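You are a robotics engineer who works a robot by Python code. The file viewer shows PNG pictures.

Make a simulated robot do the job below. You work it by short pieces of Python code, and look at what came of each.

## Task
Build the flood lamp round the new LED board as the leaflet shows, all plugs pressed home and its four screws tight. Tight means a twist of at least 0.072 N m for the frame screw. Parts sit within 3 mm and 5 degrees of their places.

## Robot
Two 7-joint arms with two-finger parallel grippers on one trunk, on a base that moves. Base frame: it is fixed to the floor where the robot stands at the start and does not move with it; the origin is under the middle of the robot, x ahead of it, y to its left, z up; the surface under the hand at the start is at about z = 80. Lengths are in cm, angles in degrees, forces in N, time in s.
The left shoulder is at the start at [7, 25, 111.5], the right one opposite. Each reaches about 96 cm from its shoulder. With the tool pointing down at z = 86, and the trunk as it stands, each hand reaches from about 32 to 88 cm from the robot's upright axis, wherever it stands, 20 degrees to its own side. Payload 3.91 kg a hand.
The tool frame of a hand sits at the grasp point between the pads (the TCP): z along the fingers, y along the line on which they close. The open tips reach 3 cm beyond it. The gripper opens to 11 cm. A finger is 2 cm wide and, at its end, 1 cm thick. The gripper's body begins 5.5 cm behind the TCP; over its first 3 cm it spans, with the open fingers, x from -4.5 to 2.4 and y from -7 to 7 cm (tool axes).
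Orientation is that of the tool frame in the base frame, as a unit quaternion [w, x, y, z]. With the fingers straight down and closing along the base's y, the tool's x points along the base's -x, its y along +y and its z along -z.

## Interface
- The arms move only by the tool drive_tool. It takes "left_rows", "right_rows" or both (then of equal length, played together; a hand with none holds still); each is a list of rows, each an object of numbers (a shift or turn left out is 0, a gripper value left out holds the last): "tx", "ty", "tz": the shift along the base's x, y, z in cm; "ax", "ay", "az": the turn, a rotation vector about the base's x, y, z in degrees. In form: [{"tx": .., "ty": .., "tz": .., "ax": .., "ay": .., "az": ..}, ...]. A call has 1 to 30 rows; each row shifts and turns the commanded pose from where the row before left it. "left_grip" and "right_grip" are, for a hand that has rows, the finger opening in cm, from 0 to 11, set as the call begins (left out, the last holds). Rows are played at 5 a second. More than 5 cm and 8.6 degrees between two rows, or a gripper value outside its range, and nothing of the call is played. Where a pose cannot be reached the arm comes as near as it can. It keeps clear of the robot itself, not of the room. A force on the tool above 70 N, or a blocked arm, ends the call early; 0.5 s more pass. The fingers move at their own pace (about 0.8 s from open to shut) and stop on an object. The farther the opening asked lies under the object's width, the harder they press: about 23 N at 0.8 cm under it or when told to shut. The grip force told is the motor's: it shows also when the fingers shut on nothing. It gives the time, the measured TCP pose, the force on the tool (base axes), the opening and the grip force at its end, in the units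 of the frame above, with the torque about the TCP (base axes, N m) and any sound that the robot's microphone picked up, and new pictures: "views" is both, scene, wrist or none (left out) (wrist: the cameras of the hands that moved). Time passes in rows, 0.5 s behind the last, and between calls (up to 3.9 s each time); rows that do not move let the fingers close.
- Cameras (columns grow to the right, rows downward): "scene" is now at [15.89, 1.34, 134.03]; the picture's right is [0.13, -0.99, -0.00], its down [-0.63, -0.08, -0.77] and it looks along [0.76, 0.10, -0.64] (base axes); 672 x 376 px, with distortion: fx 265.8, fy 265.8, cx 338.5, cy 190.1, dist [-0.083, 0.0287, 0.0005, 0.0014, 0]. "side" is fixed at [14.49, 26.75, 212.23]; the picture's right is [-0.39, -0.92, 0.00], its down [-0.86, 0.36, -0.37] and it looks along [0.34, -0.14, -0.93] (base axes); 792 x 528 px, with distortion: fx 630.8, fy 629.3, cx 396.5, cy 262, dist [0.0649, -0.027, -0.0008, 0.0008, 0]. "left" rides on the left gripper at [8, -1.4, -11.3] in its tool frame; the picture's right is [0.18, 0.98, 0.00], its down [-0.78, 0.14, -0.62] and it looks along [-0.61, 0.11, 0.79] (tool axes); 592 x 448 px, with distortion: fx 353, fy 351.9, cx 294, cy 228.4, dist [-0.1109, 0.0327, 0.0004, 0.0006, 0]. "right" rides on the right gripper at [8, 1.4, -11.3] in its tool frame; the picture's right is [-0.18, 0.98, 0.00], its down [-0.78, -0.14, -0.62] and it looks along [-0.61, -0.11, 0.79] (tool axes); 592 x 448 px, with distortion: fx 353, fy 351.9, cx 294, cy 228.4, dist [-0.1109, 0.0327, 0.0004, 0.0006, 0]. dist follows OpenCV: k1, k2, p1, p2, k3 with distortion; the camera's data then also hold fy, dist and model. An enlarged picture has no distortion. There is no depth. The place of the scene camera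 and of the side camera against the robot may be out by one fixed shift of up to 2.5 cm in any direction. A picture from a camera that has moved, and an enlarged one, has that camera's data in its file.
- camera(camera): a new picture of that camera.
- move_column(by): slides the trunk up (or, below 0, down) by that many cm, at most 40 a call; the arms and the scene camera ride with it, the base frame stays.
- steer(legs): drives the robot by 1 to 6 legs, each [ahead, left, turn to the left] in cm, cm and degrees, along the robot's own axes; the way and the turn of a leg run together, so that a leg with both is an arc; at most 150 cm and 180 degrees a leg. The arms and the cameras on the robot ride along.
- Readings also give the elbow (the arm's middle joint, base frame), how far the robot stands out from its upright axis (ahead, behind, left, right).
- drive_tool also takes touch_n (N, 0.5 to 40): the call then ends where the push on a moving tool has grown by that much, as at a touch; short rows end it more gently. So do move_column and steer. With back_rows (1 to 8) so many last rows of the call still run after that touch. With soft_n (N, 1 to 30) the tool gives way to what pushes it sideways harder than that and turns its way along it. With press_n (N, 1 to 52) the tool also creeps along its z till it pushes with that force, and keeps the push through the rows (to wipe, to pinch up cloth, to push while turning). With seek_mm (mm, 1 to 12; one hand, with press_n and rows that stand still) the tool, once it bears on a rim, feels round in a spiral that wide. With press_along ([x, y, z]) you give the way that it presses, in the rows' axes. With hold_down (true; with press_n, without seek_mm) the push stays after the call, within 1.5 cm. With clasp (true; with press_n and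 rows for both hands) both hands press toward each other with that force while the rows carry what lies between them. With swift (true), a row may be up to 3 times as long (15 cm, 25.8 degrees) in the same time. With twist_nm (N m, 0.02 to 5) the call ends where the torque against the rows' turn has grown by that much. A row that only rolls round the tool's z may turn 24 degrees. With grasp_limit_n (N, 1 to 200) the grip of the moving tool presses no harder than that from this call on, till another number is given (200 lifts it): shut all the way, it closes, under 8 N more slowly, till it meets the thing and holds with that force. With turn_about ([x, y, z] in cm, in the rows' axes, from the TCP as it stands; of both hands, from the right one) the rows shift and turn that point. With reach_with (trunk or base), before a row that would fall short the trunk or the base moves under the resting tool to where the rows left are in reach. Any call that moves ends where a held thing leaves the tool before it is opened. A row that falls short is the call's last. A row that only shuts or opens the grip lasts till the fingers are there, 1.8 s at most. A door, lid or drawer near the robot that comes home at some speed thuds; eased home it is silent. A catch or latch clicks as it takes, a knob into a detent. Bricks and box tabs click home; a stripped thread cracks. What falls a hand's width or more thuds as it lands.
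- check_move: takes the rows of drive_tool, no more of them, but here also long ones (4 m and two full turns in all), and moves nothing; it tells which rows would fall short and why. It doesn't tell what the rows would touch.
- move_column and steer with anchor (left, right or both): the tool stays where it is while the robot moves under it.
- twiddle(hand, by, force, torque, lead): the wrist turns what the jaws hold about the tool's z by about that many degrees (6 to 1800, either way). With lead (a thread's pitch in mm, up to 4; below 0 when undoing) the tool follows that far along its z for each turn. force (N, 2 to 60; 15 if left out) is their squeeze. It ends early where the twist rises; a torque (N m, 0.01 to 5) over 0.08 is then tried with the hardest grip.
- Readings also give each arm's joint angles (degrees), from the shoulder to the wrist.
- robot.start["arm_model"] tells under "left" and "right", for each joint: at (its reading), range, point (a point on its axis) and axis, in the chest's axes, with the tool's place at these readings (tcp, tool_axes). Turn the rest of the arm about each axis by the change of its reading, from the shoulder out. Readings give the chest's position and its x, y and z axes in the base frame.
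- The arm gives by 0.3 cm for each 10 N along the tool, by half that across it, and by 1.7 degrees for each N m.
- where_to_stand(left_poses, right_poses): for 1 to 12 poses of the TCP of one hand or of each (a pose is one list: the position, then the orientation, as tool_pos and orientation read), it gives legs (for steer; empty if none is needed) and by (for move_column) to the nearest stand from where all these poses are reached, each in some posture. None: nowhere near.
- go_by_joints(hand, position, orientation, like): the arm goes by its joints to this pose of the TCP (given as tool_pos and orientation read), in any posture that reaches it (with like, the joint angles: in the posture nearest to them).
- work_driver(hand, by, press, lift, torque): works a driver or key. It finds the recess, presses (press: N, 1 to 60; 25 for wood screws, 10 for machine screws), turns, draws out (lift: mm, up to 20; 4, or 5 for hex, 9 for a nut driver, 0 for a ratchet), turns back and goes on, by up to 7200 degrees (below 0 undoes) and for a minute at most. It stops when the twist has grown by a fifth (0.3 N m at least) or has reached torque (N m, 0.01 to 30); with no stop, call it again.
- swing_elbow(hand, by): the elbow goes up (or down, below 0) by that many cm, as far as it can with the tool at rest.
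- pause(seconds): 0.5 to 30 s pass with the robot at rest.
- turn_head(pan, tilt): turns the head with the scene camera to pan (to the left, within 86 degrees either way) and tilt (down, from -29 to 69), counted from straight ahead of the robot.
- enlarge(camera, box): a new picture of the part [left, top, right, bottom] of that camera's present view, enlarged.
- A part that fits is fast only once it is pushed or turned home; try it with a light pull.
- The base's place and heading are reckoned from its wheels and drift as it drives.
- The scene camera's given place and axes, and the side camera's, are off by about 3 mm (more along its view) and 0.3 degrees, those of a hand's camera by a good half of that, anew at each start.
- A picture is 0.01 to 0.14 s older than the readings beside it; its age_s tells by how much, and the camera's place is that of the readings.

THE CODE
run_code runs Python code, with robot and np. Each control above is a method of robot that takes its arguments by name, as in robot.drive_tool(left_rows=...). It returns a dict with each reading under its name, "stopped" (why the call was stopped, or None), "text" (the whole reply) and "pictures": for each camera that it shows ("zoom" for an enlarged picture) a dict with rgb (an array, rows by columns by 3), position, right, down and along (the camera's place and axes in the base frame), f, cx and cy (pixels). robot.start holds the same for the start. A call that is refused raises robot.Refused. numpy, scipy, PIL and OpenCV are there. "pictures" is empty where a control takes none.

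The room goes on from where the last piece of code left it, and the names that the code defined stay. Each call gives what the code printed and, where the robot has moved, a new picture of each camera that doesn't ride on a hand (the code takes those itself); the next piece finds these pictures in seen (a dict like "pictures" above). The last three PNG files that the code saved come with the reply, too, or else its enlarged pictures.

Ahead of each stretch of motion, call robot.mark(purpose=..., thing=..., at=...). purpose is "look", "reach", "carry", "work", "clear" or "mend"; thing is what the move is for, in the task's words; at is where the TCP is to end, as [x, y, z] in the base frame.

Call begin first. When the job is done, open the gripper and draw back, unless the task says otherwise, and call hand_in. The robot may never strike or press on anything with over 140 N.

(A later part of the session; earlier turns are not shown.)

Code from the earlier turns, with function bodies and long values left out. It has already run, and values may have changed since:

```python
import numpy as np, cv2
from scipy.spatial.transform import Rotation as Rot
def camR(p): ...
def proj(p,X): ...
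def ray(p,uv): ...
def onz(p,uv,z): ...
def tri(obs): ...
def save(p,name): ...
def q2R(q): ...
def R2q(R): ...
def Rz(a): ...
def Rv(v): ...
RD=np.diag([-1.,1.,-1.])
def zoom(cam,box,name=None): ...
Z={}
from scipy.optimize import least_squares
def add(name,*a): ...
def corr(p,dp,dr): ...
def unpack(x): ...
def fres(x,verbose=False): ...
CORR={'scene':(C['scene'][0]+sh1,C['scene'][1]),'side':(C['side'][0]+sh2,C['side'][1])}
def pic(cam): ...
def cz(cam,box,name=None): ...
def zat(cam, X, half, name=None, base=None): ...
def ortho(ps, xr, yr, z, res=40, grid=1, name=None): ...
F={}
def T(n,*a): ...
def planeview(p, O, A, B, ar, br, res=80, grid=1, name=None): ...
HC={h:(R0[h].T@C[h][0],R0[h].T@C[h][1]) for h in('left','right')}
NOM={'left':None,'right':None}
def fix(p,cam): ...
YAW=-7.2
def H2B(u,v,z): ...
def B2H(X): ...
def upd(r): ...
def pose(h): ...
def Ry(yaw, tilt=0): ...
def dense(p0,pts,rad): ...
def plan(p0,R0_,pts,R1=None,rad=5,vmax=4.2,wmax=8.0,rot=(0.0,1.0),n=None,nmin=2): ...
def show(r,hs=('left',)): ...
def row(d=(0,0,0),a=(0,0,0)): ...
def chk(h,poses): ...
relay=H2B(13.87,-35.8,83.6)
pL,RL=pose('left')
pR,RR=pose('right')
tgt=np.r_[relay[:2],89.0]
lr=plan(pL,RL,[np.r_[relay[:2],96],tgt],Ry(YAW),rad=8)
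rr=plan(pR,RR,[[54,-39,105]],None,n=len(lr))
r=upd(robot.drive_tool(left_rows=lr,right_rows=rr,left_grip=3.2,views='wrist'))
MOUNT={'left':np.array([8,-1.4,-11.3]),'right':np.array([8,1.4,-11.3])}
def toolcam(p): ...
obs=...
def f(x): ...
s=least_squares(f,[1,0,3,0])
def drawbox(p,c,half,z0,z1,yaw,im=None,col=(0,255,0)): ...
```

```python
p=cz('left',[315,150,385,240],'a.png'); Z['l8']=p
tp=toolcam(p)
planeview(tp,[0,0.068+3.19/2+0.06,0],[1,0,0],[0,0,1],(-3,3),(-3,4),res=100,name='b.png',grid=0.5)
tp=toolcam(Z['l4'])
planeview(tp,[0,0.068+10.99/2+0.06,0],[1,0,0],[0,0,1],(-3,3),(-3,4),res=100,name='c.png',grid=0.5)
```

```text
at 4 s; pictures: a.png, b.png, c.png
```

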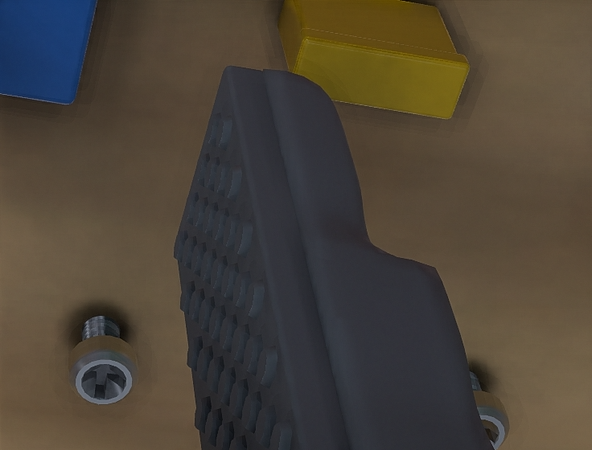

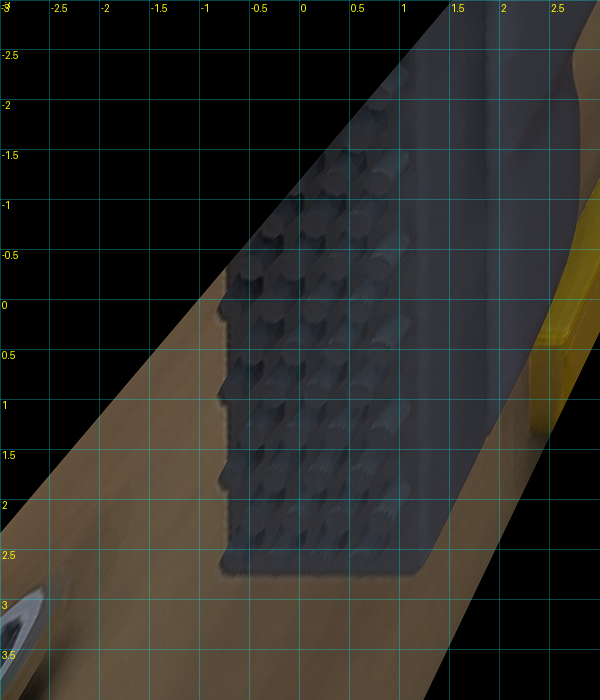

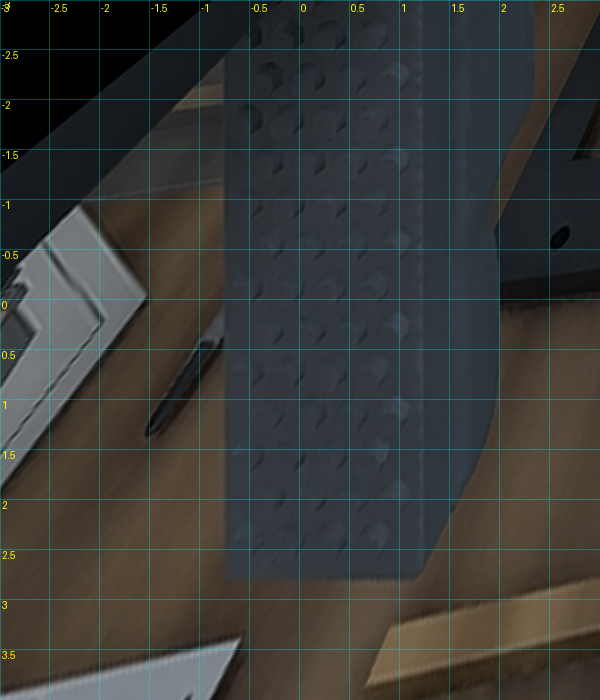

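```python
HC['left']=(np.array([-0.22,-0.07,0.20]),np.zeros(3))
def fix(p,cam):
    if cam in CORR: q=corr(p,*CORR[cam])
    else:
        Rt=camR(p).T@NOM[cam][1]; Rt=Rot.from_matrix(Rt).as_matrix()
        q=corr(p,Rt@HC[cam][0],Rt@HC[cam][1]); q['Rt']=Rt; q['tcp']=np.asarray(p['position'])-Rt@MOUNT[cam]; q['raw']={k:v for k,v in p.items() if k!='rgb'}
    q['cam']=cam; q['fixed']=True; return q
def refix(p):
    q=dict(p['raw']); q['rgb']=p['rgb']; return fix(q,p['cam'])
for k in('l5','l6','l7','l8'): Z[k]=refix(Z[k])
cs=[]
for k,uvs in (('l5',[(190,122),(304,137),(277,262),(171,244)]),('l7',[(365,119),(464,131),(443,232),(355,219)])):
    P_=np.array([onz(Z[k],uv,83.63) for uv in uvs]); cs.append(P_.mean(0)); print(B2H(P_.mean(0)))
c=np.mean(cs,0); tcp=Z['l5']['tcp']; print(c,tcp)
d=np.r_[c[:2],85.6]-tcp; print(d)
def cpose(h):
    p=pic(h); return p['tcp'],p['Rt']
def go(h,pts,R1=None,grip=None,rad=5,vmax=4.2,rot=(0,1),tail=0,start=None,nmin=2,**kw):
    p0,R0_=start or cpose(h)
    rows=plan(p0,R0_,pts,R1,rad=rad,vmax=vmax,rot=rot,nmin=nmin)+[row()]*tail
    a={h+'_rows':rows}
    if grip is not None: a[h+'_grip']=grip
    r=upd(robot.drive_tool(**a,**kw)); show(r,(h,)); extra(r); return r
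def extra(r):
    keys=set(robot.start.keys())|{'pictures','left joints allow a turn about the tool\'s z of','right joints allow a turn about the tool\'s z of'}
    for k,v in r.items():
        if k not in keys: print('  *',k,':',v)
def grip(h,w,n=1,**kw):
    r=upd(robot.drive_tool(**{h+'_rows':[row()]*n,h+'_grip':w},**kw)); show(r,(h,)); extra(r); return r
robot.mark(purpose='reach',thing='relay',at=(tcp+d).tolist())
r=go('left',[tcp+d],vmax=1.5)
Z['l9']=cz('left',[215,115,365,230],'a.png')
print(Z['l9']['tcp'])
```

```text
[ 13.779 -36.04   83.63 ]
[ 13.786 -36.054  83.63 ]
[ 53.723 -14.65   83.63 ] [ 53.597 -14.626  89.142]
[ 0.126 -0.024 -3.542]
t 4.7 stopped None
left [ 53.79 -14.47  85.62] H [ 13.827 -35.86   85.62 ] rot [-0.115  0.229 -7.224] F [-0.4, -0.3, -0.7] M [0.01, 0.0, 0.01] w 3.19 gf 0.2
   q [84.6, -1.3, -92.9, 81.2, 85.0, -86.4, 75.6] elbow [46.75, 22.14, 107.55]
[ 53.681 -14.627  85.505]
at 5 s; pictures: scene, side, a.png
```

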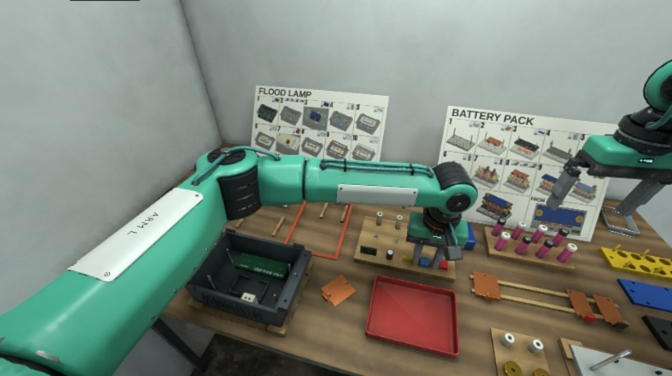

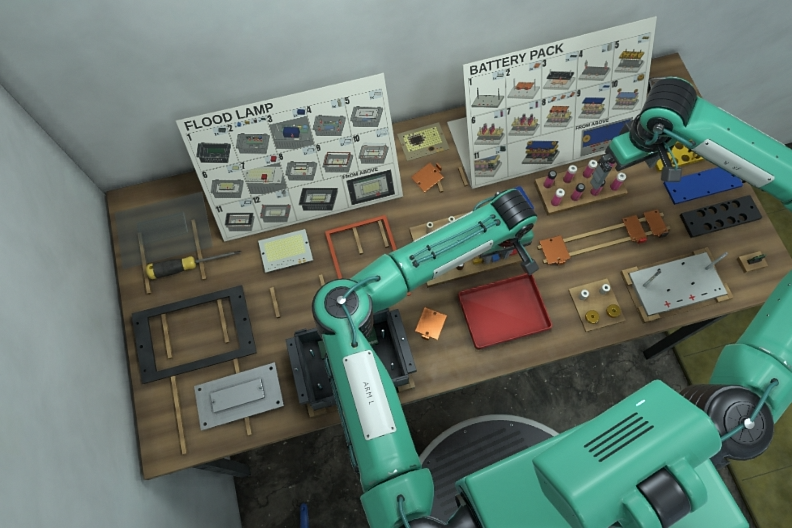

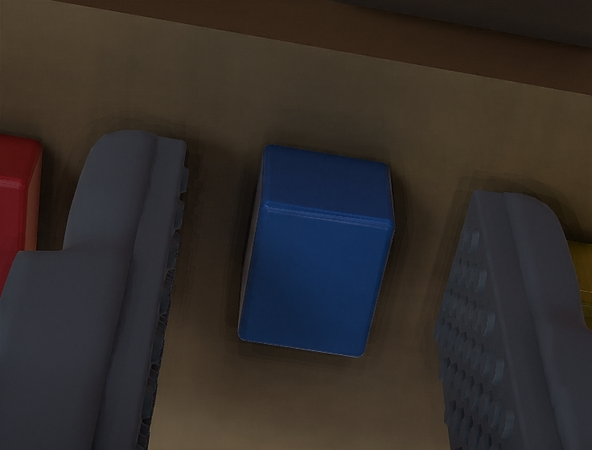

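```python
def totool(p,X): return (np.asarray(X)-p['tcp'])@p['Rt']
p=Z['l9']; uvs=[(259,202),(397,223),(365,360),(236,340)]
P_=np.array([onz(p,uv,83.63) for uv in uvs]); print(totool(p,P_),totool(p,P_.mean(0)),B2H(P_.mean(0)))
for a,b in zip([(190,122),(304,137),(277,262),(171,244)],uvs): print(tri([(Z['l5'],a),(p,b)]))
r=grip('left',0,1)
Z['l10']=cz('left',[215,115,365,230],'a.png')
print(Z['l10']['tcp'])
```

```text
[[ 0.936 -0.798  1.876]
 [ 0.951  0.706  1.877]
 [-0.86   0.727  1.874]
 [-0.851 -0.785  1.873]] [ 0.044 -0.038  1.875] [ 13.691 -36.067  83.63 ]
(array([ 53.18 , -15.304,  82.624]), array([0.01, 0.01]))
(array([ 53.092, -13.755,  83.133]), array([0.001, 0.001]))
(array([ 55.114, -13.955,  82.906]), array([0.004, 0.004]))
(array([ 54.922, -15.517,  82.88 ]), array([0.018, 0.018]))
t 5.3 stopped None
left [ 53.75 -14.42  85.66] H [ 13.781 -35.816  85.66 ] rot [ 0.     0.344 -7.224] F [0.4, 0.7, -0.1] M [0.0, 0.02, 0.01] w 1.47 gf 23.5
   q [84.6, -1.4, -92.9, 81.1, 85.1, -86.5, 75.6] elbow [47.07, 21.86, 107.66]
  * left_mean force : [0.21, 0.43, 0.04]
  * right_mean force : [0.25, 0.03, -0.05]
[ 53.616 -14.637  85.635]
at 5 s; pictures: scene, side, a.png
```

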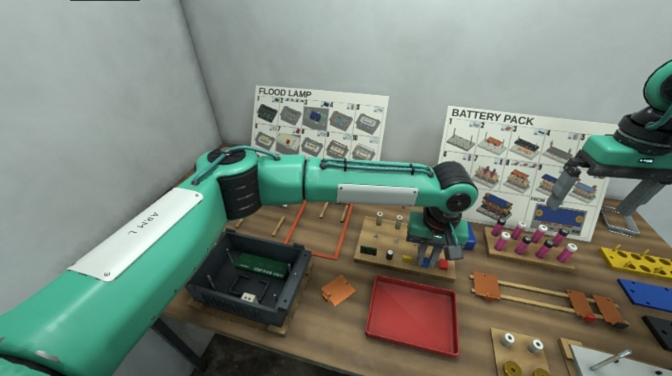

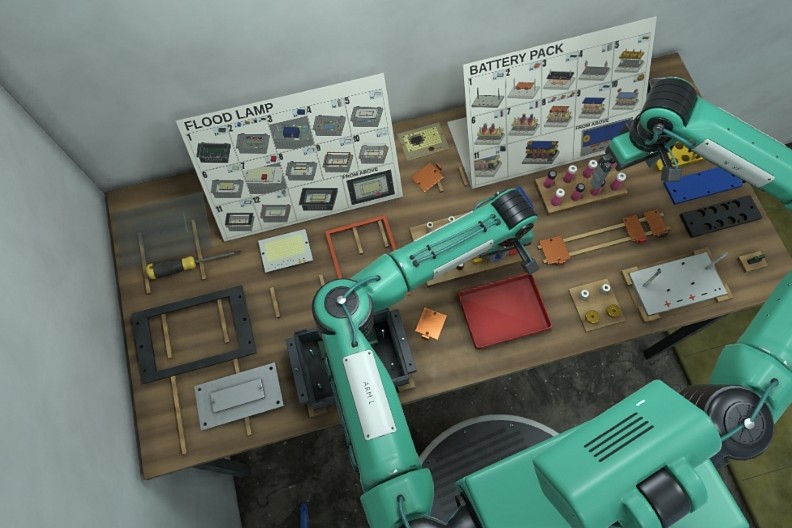

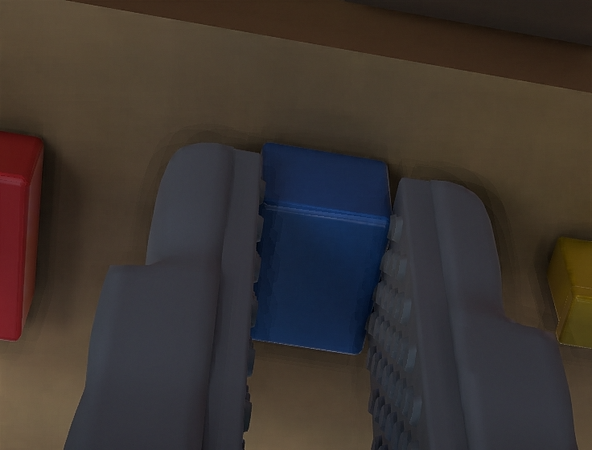

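```python
def est(h):
    p=pic(h); a,Ra=pose(h)
    return (p['tcp']+a)/2, Rot.from_matrix([p['Rt'],p['Rt'],Ra]).mean().as_matrix()
cpose=est
p0,_=est('left'); tgt=H2B(4.18,-4.95,89.1)+[-0.1,-0.15,0]
robot.mark(purpose='carry',thing='relay',at=tgt.tolist())
r=go('left',[np.r_[p0[:2],96.5],np.r_[tgt[:2],96.5],tgt],Ry(YAW),rad=[7,4.5])
Z['l11']=cz('left',[215,95,365,210],'a.png'); Z['l11f']=pic('left'); save(Z['l11f'],'b.png')
print(Z['l11']['tcp'],tgt)
```

```text
t 9.2 stopped None
left [48.04 17.14 89.08] H [ 4.16 -5.22 89.08] rot [-0.115  0.115 -7.339] F [-0.8, -1.3, -0.3] M [0.03, 0.0, -0.02] w 1.47 gf 23.2
   q [83.9, 46.1, -88.6, 121.0, 84.6, -89.5, 67.6] elbow [36.07, 52.27, 108.93]
[47.916 17.058 89.199] [47.993 17.256 89.1  ]
at 9 s; pictures: scene, side, a.png, b.png
```

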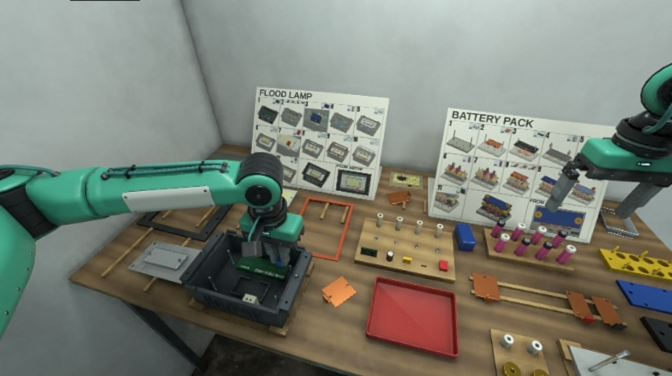

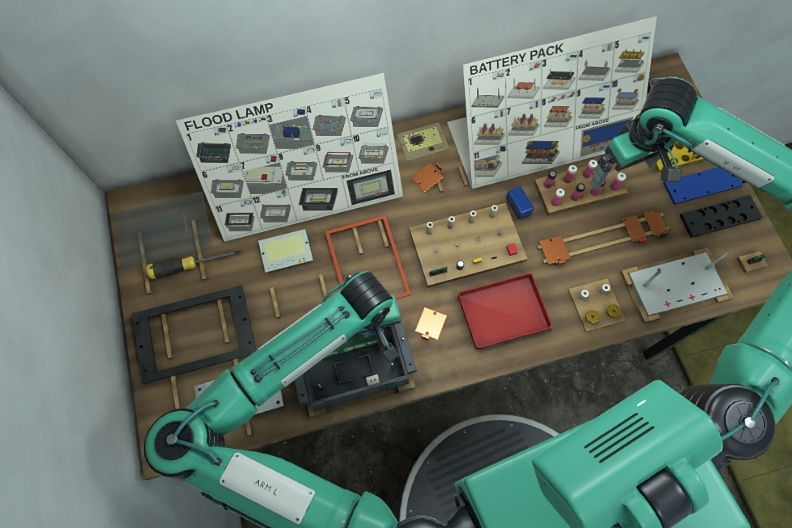

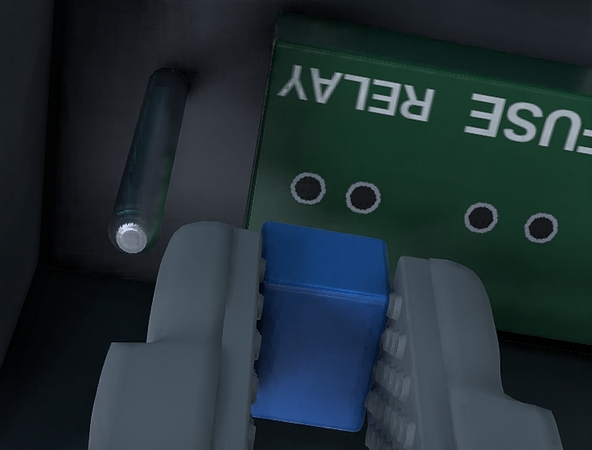

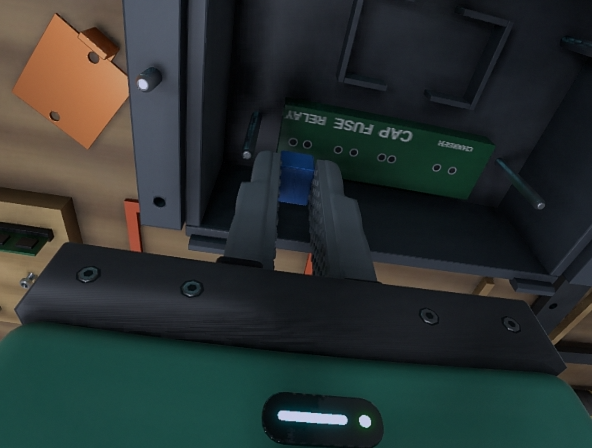

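```python
def blob(p,uv,r,dark=True,th=None):
    g=p['rgb'].astype(float).mean(2); u0,v0=uv
    for it in range(4):
        yy,xx=np.mgrid[:g.shape[0],:g.shape[1]]; m=(xx-u0)**2+(yy-v0)**2<=r*r
        lo,hi=np.percentile(g[m],[8,92]); t=(lo+hi)/2 if th is None else lo+th*(hi-lo)
        b=((g<t) if dark else (g>t))&m
        n,lab=cv2.connectedComponents(b.astype(np.uint8)); l=lab[int(round(v0)),int(round(u0))]
        if l==0: l=np.bincount(lab[b]).argmax()
        b=(lab==l).astype(np.uint8); cs,_=cv2.findContours(b,cv2.RETR_EXTERNAL,cv2.CHAIN_APPROX_NONE); b2=np.zeros_like(b); cv2.drawContours(b2,cs,-1,1,-1)
        u0,v0=xx[b2>0].mean(),yy[b2>0].mean()
    return np.array([u0,v0]),2*np.sqrt(b2.sum()/np.pi)
HM={'chg1':(4.18,4.12,82.42),'chg2':(4.18,3.12,82.42),'cap1':(4.18,0.32,82.42),'cap2':(4.18,-0.28,82.42),'fus1':(4.18,-1.92,82.42),'fus2':(4.18,-2.82,82.42),'rel1':(4.18,-4.55,82.42),'rel2':(4.18,-5.35,82.42),
'pFL':(3.57,7.57,86.05),'pFR':(3.57,-7.57,86.05),'pNL':(-3.57,7.57,86.05),'pNR':(-3.57,-7.57,86.05),'hFL':(5.18,10.85,88.36),'hFR':(5.18,-10.85,88.36),'hNL':(-5.18,10.85,88.36),'hNR':(-5.18,-10.85,88.36),
'dL':(0,10.87,89.27),'dR':(0,-10.87,89.27),'soc1':(-5.78,-2.56,86.32),'soc2':(-5.78,-3.36,86.32)}
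def locate(obs,rot=False,verbose=True):
    # obs: (pic, name or H-point, uv); all pictures from one hand pose. returns the true tcp in H-consistent base coords
    def f(x):
        r=[]
        for p,n,uv in obs:
            X=H2B(*(HM[n] if isinstance(n,str) else n)); q=corr(p,x[:3],x[3:6])
            r+=list((proj(q,X)-uv)/(p['f']/1000.))
        return np.r_[r,x[3:6]/np.array([0.1,0.1,0.2]),x[:3]/1.0]
    s=least_squares(f,np.zeros(6)); p=obs[0][0]
    if verbose: print('shift',s.x,'res',np.round(s.fun[:-6],1))
    Rt=Rv(s.x[3:6])@p['Rt']; tcp=p['position']+s.x[:3]-Rt@(MOUNT[p['cam']]+HC[p['cam']][0])
    return tcp,Rt
Z['l12']=cz('left',[365,130,475,213],'a.png'); p=Z['l11']; q=Z['l12']
obs=[]
for n,uv in (('rel2',(308,188)),('rel1',(363,197)),('fus2',(481,218)),('fus1',(541,228))):
    c,d=blob(p,uv,19); obs.append((p,n,c)); print(n,c,d,totool(p,onz(p,c,82.42)))
for n in('cap1','cap2','chg1','chg2'):
    uv=proj(q,H2B(*HM[n])+[-0.1,-0.2,0]); c,d=blob(q,uv,26); obs.append((q,n,c)); print(n,uv,c,d)
t,Rt=locate(obs); print(B2H(t))
Z['hE']=cz('scene',[395,235,465,280],'b.png')
Z['hRel']=cz('scene',[235,235,305,280],'c.png')
```

```text
rel2 [307.797 188.026] 25.15551736167189 [-0.09  -0.095  6.779]
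rel1 [362.561 197.323] 25.028660691489268 [-0.09   0.696  6.778]
fus2 [480.557 217.413] 23.42576026046658 [-0.089  2.425  6.777]
fus1 [540.599 227.656] 23.23474912642073 [-0.089  3.317  6.776]
cap1 [131.195 161.806] [139.622 167.501] 32.09440436728413
cap2 [ 78.485 152.855] [ 87.556 158.669] 32.29215364663835
chg1 [457.039 217.141] [461.384 222.244] 31.066309322306914
chg2 [372.604 202.802] [377.781 208.047] 31.25019569237719
shift [-0.016  0.049  0.124  0.003 -0.     0.051] res [ 0.2  0.1  0.3  0.1 -0.2  0.  -0.2  0.  -0.3 -0.1 -0.3 -0.2  0.3  0.   0.2 -0. ]
[ 4.024 -5.264 89.323]
at 9 s; pictures: a.png, b.png, c.png
```

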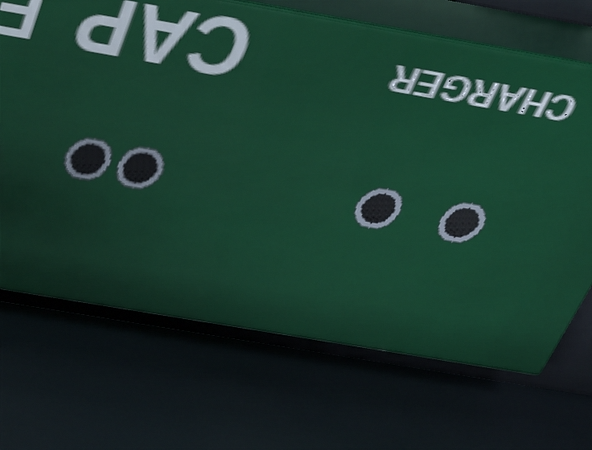

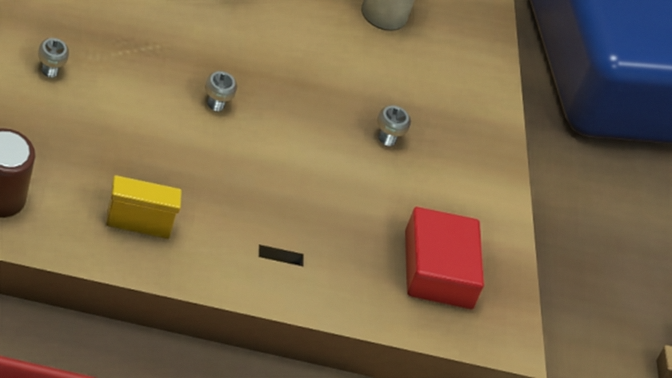

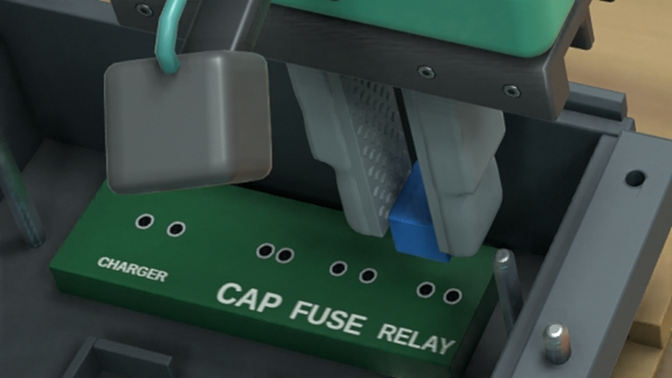

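```python
print('slot',B2H(onz(Z['hE'],(281,255),81.95)),[B2H(onz(Z['hE'],uv,81.95)) for uv in[(260,244),(304,253),(303,266),(259,257)]])
tgt=H2B(4.18+0.0,-4.95+0.02,87.3)
robot.mark(purpose='carry',thing='relay',at=tgt.tolist())
r=go('left',[np.r_[tgt[:2],88.0],tgt],None,start=(t,Rt),vmax=1.0,rad=1)
robot.mark(purpose='work',thing='relay',at=(tgt-[0,0,1.2]).tolist())
r=upd(robot.drive_tool(left_rows=[row()]*3,press_n=16,seek_mm=3)); show(r); extra(r)
Z['l13']=cz('left',[215,95,365,210],'a.png'); print(B2H(Z['l13']['tcp']))
```

```text
slot [ 13.835 -35.828  81.95 ] [array([ 14.057, -35.246,  81.95 ]), array([ 14.069, -36.456,  81.95 ]), array([ 13.623, -36.432,  81.95 ]), array([ 13.61 , -35.229,  81.95 ])]
t 10.3 stopped None
left [48.16 17.41 87.12] H [ 4.245 -4.937 87.12 ] rot [-0.115  0.115 -7.224] F [-0.1, -0.1, 0.3] M [0.01, -0.01, -0.01] w 1.47 gf 23.0
   q [82.0, 46.2, -89.6, 120.2, 82.3, -88.1, 66.8] elbow [35.49, 52.41, 107.77]
t 15.4 stopped stopped in row 3 (left hand): it sank and bears again, or is held from two sides; the commanded pose is now the measured one
left [48.   17.64 86.06] H [ 4.058 -4.729 86.06 ] rot [ 0.    -0.688 -7.11 ] F [-2.0, -1.5, 1.5] M [-0.02, 0.04, 0.01] w 1.47 gf 22.5
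   q [80.8, 46.7, -89.8, 120.8, 80.5, -87.3, 67.2] elbow [35.36, 52.84, 107.11]
  * left_mean force : [-0.4, -0.02, 7.77]
  * right_mean force : [0.05, -0.12, 0.11]
  * the left tool went since the first touch : [-0.24, 0.09, -0.77]
  * heard : snap
  * stopped in row 3 (left hand) : it sank and bears again, or is held from two sides; the commanded pose is now the measured one
[ 3.997 -4.959 86.093]
at 15 s; pictures: scene, side, a.png
```

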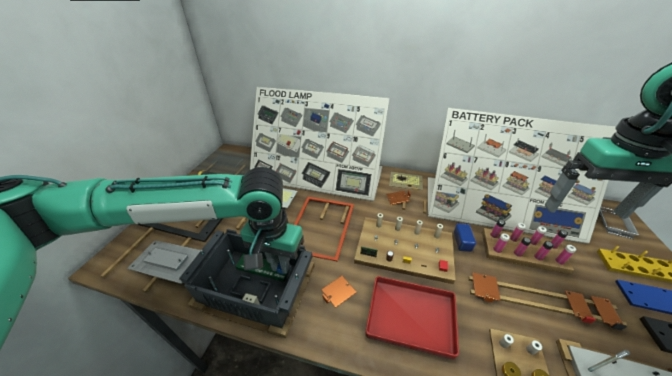

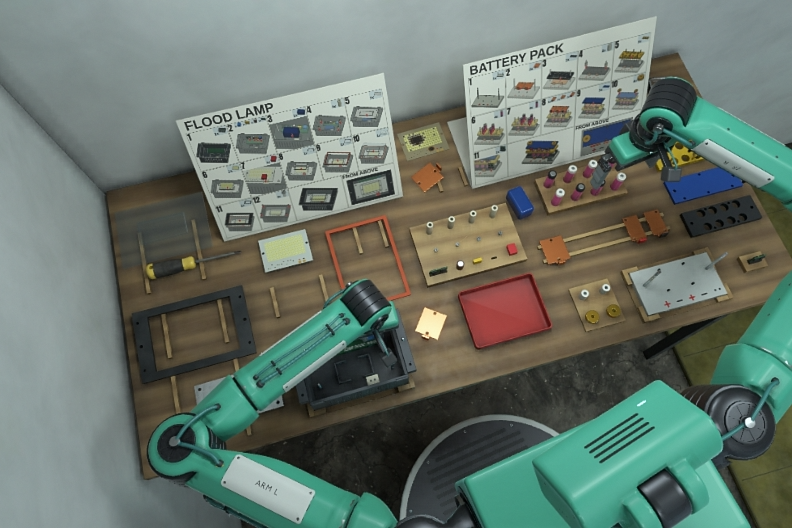

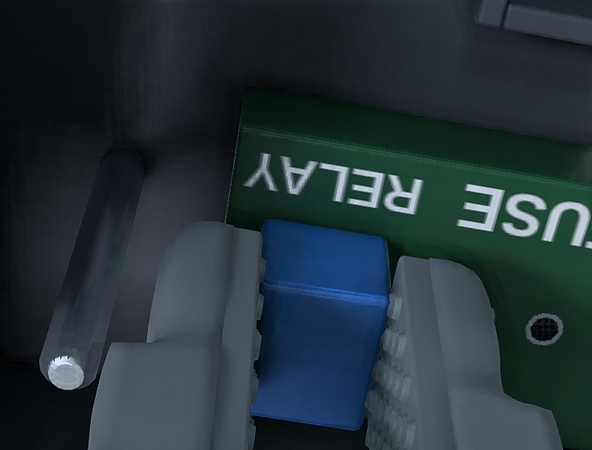

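```python
p0,R_=est('left')
robot.mark(purpose='clear',thing='relay',at=np.r_[p0[:2],96].tolist())
cap=H2B(13.88,-27.88,84.05)+[-0.1,-0.1,0]
tgt=np.r_[cap[:2],89.3]
rows=[row(),row(),row((0,0,0.4))]+plan(p0+[0,0,0.4],R_,[np.r_[p0[:2],95.5],np.r_[tgt[:2],95.5],tgt],Ry(YAW),rad=[3.5,6])
robot.mark(purpose='reach',thing='capacitor',at=tgt.tolist())
r=upd(robot.drive_tool(left_rows=rows,left_grip=1.9)); show(r); extra(r)
Z['c1']=cz('left',[220,95,370,210],'a.png'); print(B2H(Z['c1']['tcp']))
Z['hH3']=cz('scene',[215,240,327,303],'b.png')
```

```text
t 19.8 stopped None
left [54.77 -6.61 89.26] H [ 13.814 -27.94   89.26 ] rot [ 0.    -0.229 -7.11 ] F [0.0, -0.4, -0.1] M [0.01, -0.01, -0.01] w 1.89 gf 0.1
   q [85.2, 9.9, -88.7, 91.1, 85.0, -90.4, 74.0] elbow [46.47, 30.12, 108.11]
[ 13.714 -27.923  89.315]
at 20 s; pictures: scene, side, a.png, b.png
```

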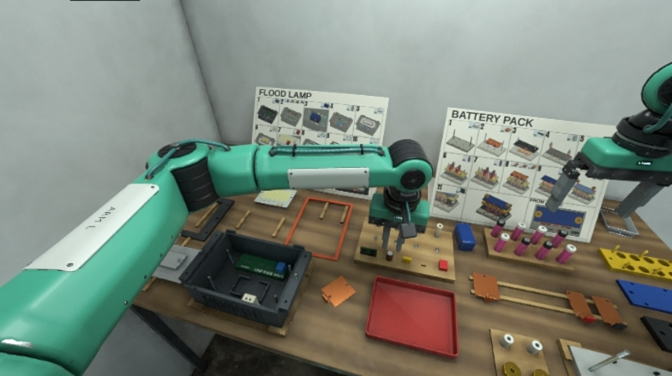

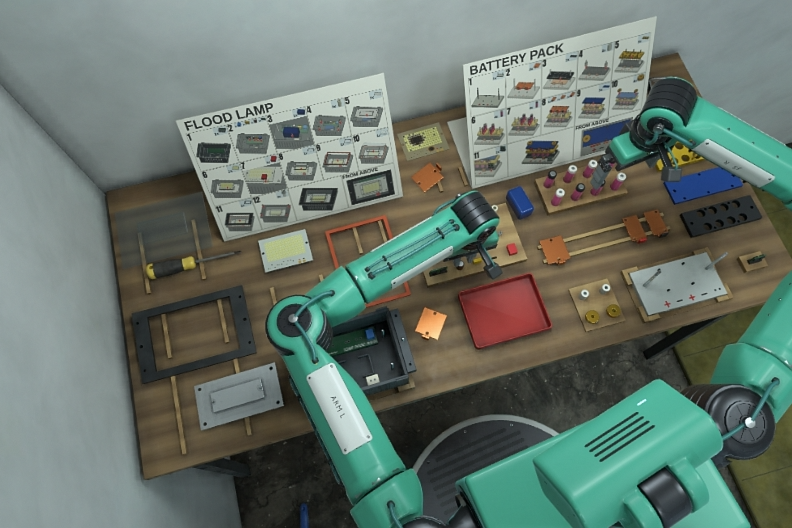

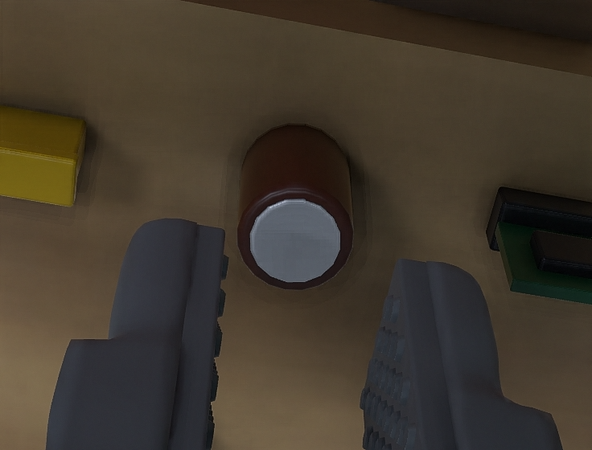

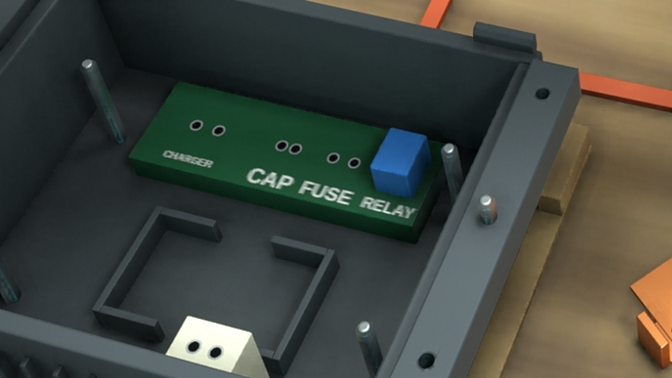

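```python
def zadj(p,h='left'):
    # the picture with its height set to the mean of both pose readings
    e,_=est(h); q=corr(p,e-p['tcp'],np.zeros(3)); q['tcp']=e; return q
p=zadj(Z['c1']); c,d=blob(p,(295,240),56,dark=False); X=onz(p,c,84.07); print(c,d,B2H(X),totool(p,X))
tgt=np.r_[X[:2],85.75]
robot.mark(purpose='reach',thing='capacitor',at=tgt.tolist())
r=go('left',[np.r_[tgt[:2],88.3],tgt],Ry(YAW),grip=2.9,vmax=1.0,rad=1)
Z['c2']=p=zadj(cz('left',[220,95,370,210],'a.png')); c,d=blob(p,proj(p,X),70,dark=False); X2=onz(p,c,84.07); print(c,d,B2H(X2),totool(p,X2))
```

```text
[294.543 240.263] 86.90717449882366 [ 13.89  -27.937  84.07 ] [-0.116  0.     5.218]
t 21.5 stopped None
left [55.   -6.62 85.7 ] H [ 14.043 -27.921  85.7  ] rot [ 0.115  0.    -7.224] F [-0.3, -0.5, -0.5] M [0.04, 0.0, -0.02] w 2.86 gf 0.1
   q [83.2, 9.5, -91.3, 89.9, 83.0, -87.5, 73.4] elbow [46.74, 29.96, 106.57]
[299.782 362.263] 100.32426725937978 [ 13.763 -27.885  84.07 ] [0.156 0.003 1.686]
at 21 s; pictures: scene, side, a.png
```

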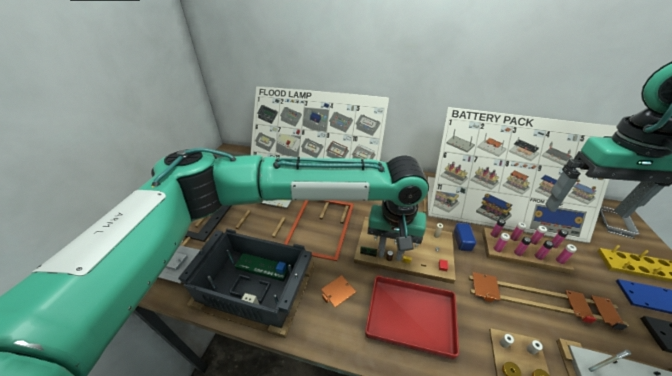

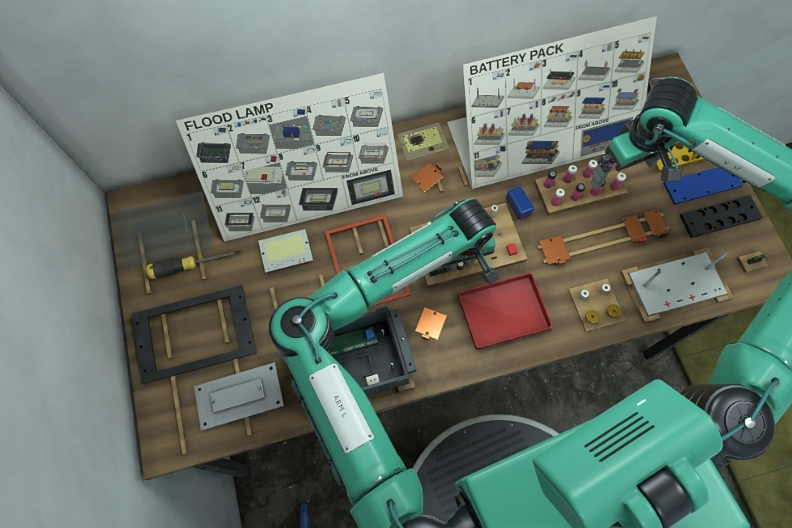

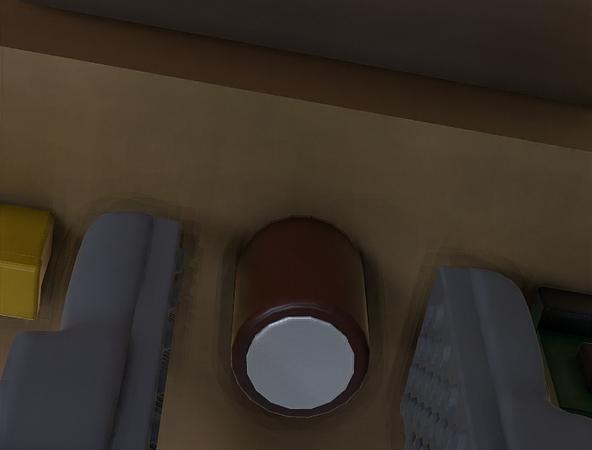

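```python
r=grip('left',0,1)
p=zadj(cz('left',[220,95,370,210],'b.png')); c,d=blob(p,(300,362),70,dark=False); X2=onz(p,c,83.97); off=totool(p,X2); print(c,d,off)
p0,_=est('left'); tgt=H2B(4.18+off[0],0.02,88.9)
robot.mark(purpose='carry',thing='capacitor',at=tgt.tolist())
r=go('left',[np.r_[p0[:2],96.3],np.r_[tgt[:2],96.3],tgt],Ry(YAW),rad=[7,6])
Z['c3']=cz('left',[200,95,390,235],'a.png')
```

```text
t 22.0 stopped None
left [54.96 -6.62 85.71] H [ 14.004 -27.926  85.71 ] rot [ 0.229  0.    -7.224] F [-0.3, -0.5, 0.3] M [-0.01, -0.04, 0.0] w 1.45 gf 23.1
   q [83.2, 9.5, -91.3, 89.9, 83.1, -87.6, 73.4] elbow [46.55, 29.63, 106.74]
  * left_mean force : [0.49, 0.05, 0.2]
  * right_mean force : [-0.19, -0.28, -0.02]
[295.296 365.375] 99.99375052874672 [ 0.045 -0.027  1.791]
t 25.2 stopped None
left [48.78 22.46 88.9 ] H [ 4.228  0.15  88.9  ] rot [ 0.229  0.    -7.224] F [0.7, -0.3, 0.8] M [-0.04, 0.01, -0.01] w 1.45 gf 23.0
   q [80.5, 53.1, -85.7, 120.6, 83.3, -90.0, 60.1] elbow [32.28, 55.76, 108.21]
at 25 s; pictures: scene, side, b.png, a.png
```

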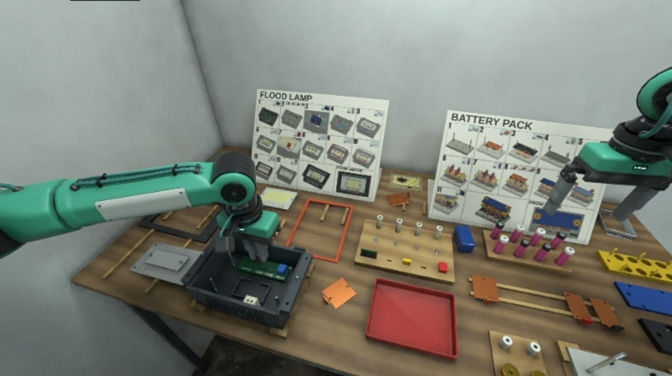

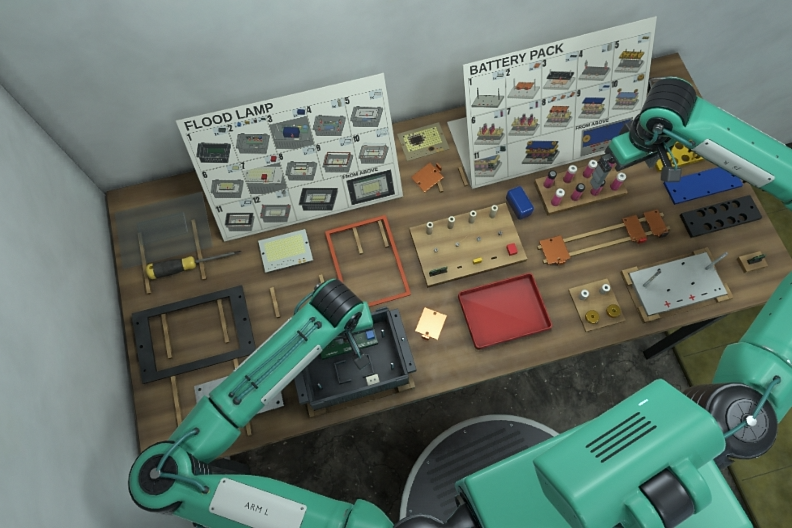

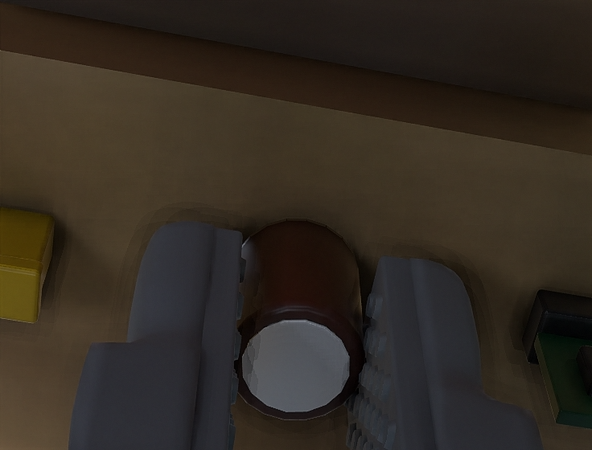

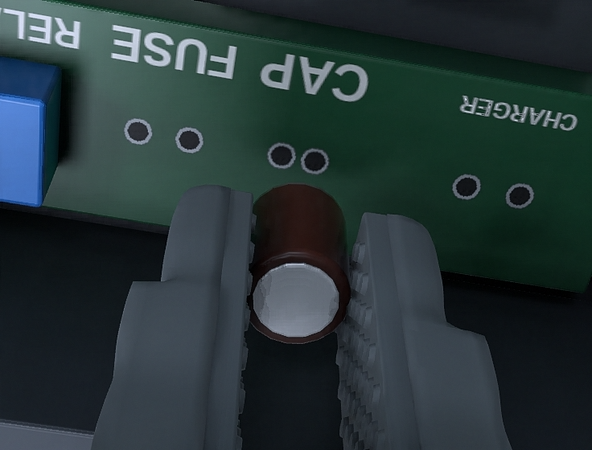

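```python
def holes(p,names,shift=(0,0,0),rcm=0.27):
    obs=[]
    for n in names:
        X=H2B(*HM[n]); uv=proj(p,X+shift); d=np.dot(X-p['position'],p['along'])
        c,dd=blob(p,uv,rcm*p['f']/d); obs.append((p,n,c)); print(n,uv,c,round(dd*d/p['f'],3))
    return obs
p=Z['c3']; obs=[]
for n,uv in (('fus2',(138,131)),('fus1',(189,140)),('cap2',(282,155)),('cap1',(315,161)),('chg2',(467,187)),('chg1',(520,195))):
    c,d=blob(p,uv,14); obs.append((p,n,c))
t,Rt=locate(obs); print(B2H(t),B2H(p['tcp']))
c,d=blob(p,(297,300),56,dark=False); q=toolcam(p); q['position']=q['position']+HC['left'][0]; o=onz(q,c,1.8); print('cap in tool',o)
tip=np.array([o[0],0,4.6]); tgt=H2B(4.18,0.02,82.42+0.3)-Ry(YAW)@tip; print(B2H(tgt))
robot.mark(purpose='carry',thing='capacitor',at=tgt.tolist())
r=go('left',[np.r_[tgt[:2],88.0],tgt],Ry(YAW),start=(t,Rt),vmax=1.0,rad=1)
robot.mark(purpose='work',thing='capacitor',at=(tgt-[0,0,1.1]).tolist())
r=upd(robot.drive_tool(left_rows=[row()]*3,press_n=16,seek_mm=3)); show(r); extra(r)
Z['c4']=cz('left',[200,95,390,235],'a.png'); print(B2H(Z['c4']['tcp']))
```

```text
shift [-0.059 -0.112  0.346  0.007 -0.001 -0.049] res [ 0.2 -0.1  0.1 -0.1 -0.2 -0.  -0.2 -0.   0.1  0.2  0.1  0.1]
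[ 4.1   -0.029 89.26 ] [ 4.143  0.094 88.913]
cap in tool [ 0.041 -0.027  1.8  ]
[ 4.221  0.02  87.32 ]
t 25.9 stopped None
left [48.93 22.39 86.95] H [ 4.385  0.1   86.95 ] rot [ 0.115  0.    -7.224] F [0.0, 1.3, 0.2] M [0.01, -0.01, -0.01] w 1.45 gf 23.2
   q [79.6, 53.0, -86.2, 120.1, 82.1, -89.1, 59.8] elbow [32.42, 55.5, 107.06]
t 29.0 stopped stopped in row 3 (left hand): it sank and bears again, or is held from two sides; the commanded pose is now the measured one
left [48.84 22.43 86.28] H [ 4.291  0.128 86.28 ] rot [-0.344 -0.115 -7.224] F [-1.1, -0.5, 2.5] M [-0.07, 0.06, -0.02] w 1.45 gf 22.6
   q [78.5, 53.2, -86.3, 120.0, 81.1, -88.2, 59.5] elbow [32.46, 55.66, 106.28]
  * left_mean force : [-0.42, 0.47, 7.68]
  * right_mean force : [-0.12, 0.04, 0.07]
  * the left tool went since the first touch : [-0.01, 0.04, -0.54]
  * heard : snap
  * stopped in row 3 (left hand) : it sank and bears again, or is held from two sides; the commanded pose is now the measured one
[ 4.236  0.088 86.428]
at 29 s; pictures: scene, side, a.png
```

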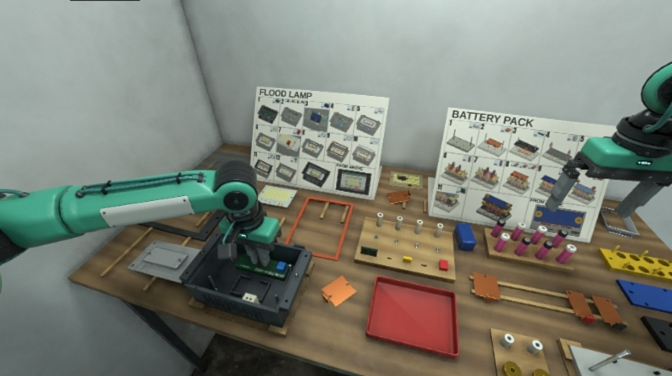

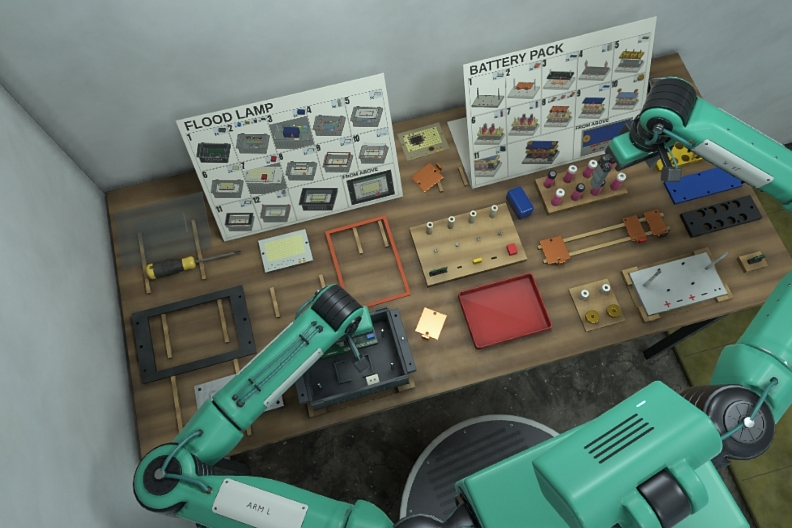

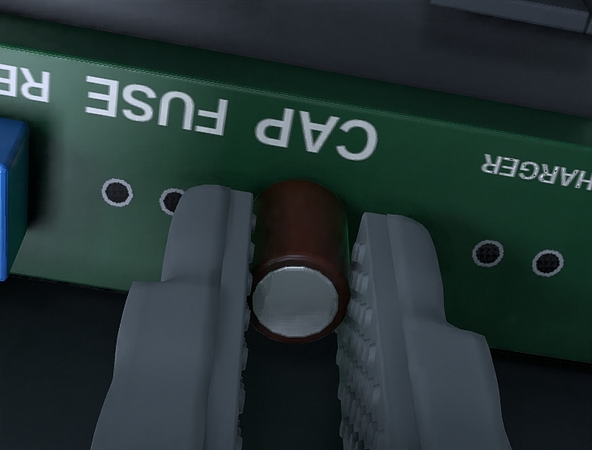

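```python
p0,R_=est('left')
fuse=H2B(13.88,-31.85,83.5)
tgt=np.r_[fuse[:2],88.8]
robot.mark(purpose='reach',thing='fuse',at=tgt.tolist())
rows=[row(),row((0,0,0.4))]+plan(p0+[0,0,0.4],R_,[np.r_[p0[:2],95.5],np.r_[tgt[:2],95.5],tgt],Ry(YAW-90),rad=[4.5,6],rot=(0.12,0.95))
r=upd(robot.drive_tool(left_rows=rows,left_grip=2.4)); show(r); extra(r); print(len(rows))
Z['f1']=cz('left',[200,75,390,215],'a.png'); print(B2H(Z['f1']['tcp']))
Z['hH4']=cz('scene',[215,240,327,303],'b.png')
Z['sH4']=cz('side',[286,305,418,393],'c.png')
```

```text
t 33.5 stopped None
left [ 54.48 -10.53  88.59] H [ 14.017 -31.865  88.59 ] rot [ -0.388  -0.129 -96.97 ] F [-0.1, -0.7, -0.4] M [0.0, 0.0, 0.01] w 2.39 gf 0.0
   q [83.7, 4.4, -88.4, 86.2, 83.6, -90.4, -15.3] elbow [46.76, 26.14, 107.84]
19
[ 13.866 -31.815  88.698]
at 33 s; pictures: scene, side, a.png, b.png, c.png
```

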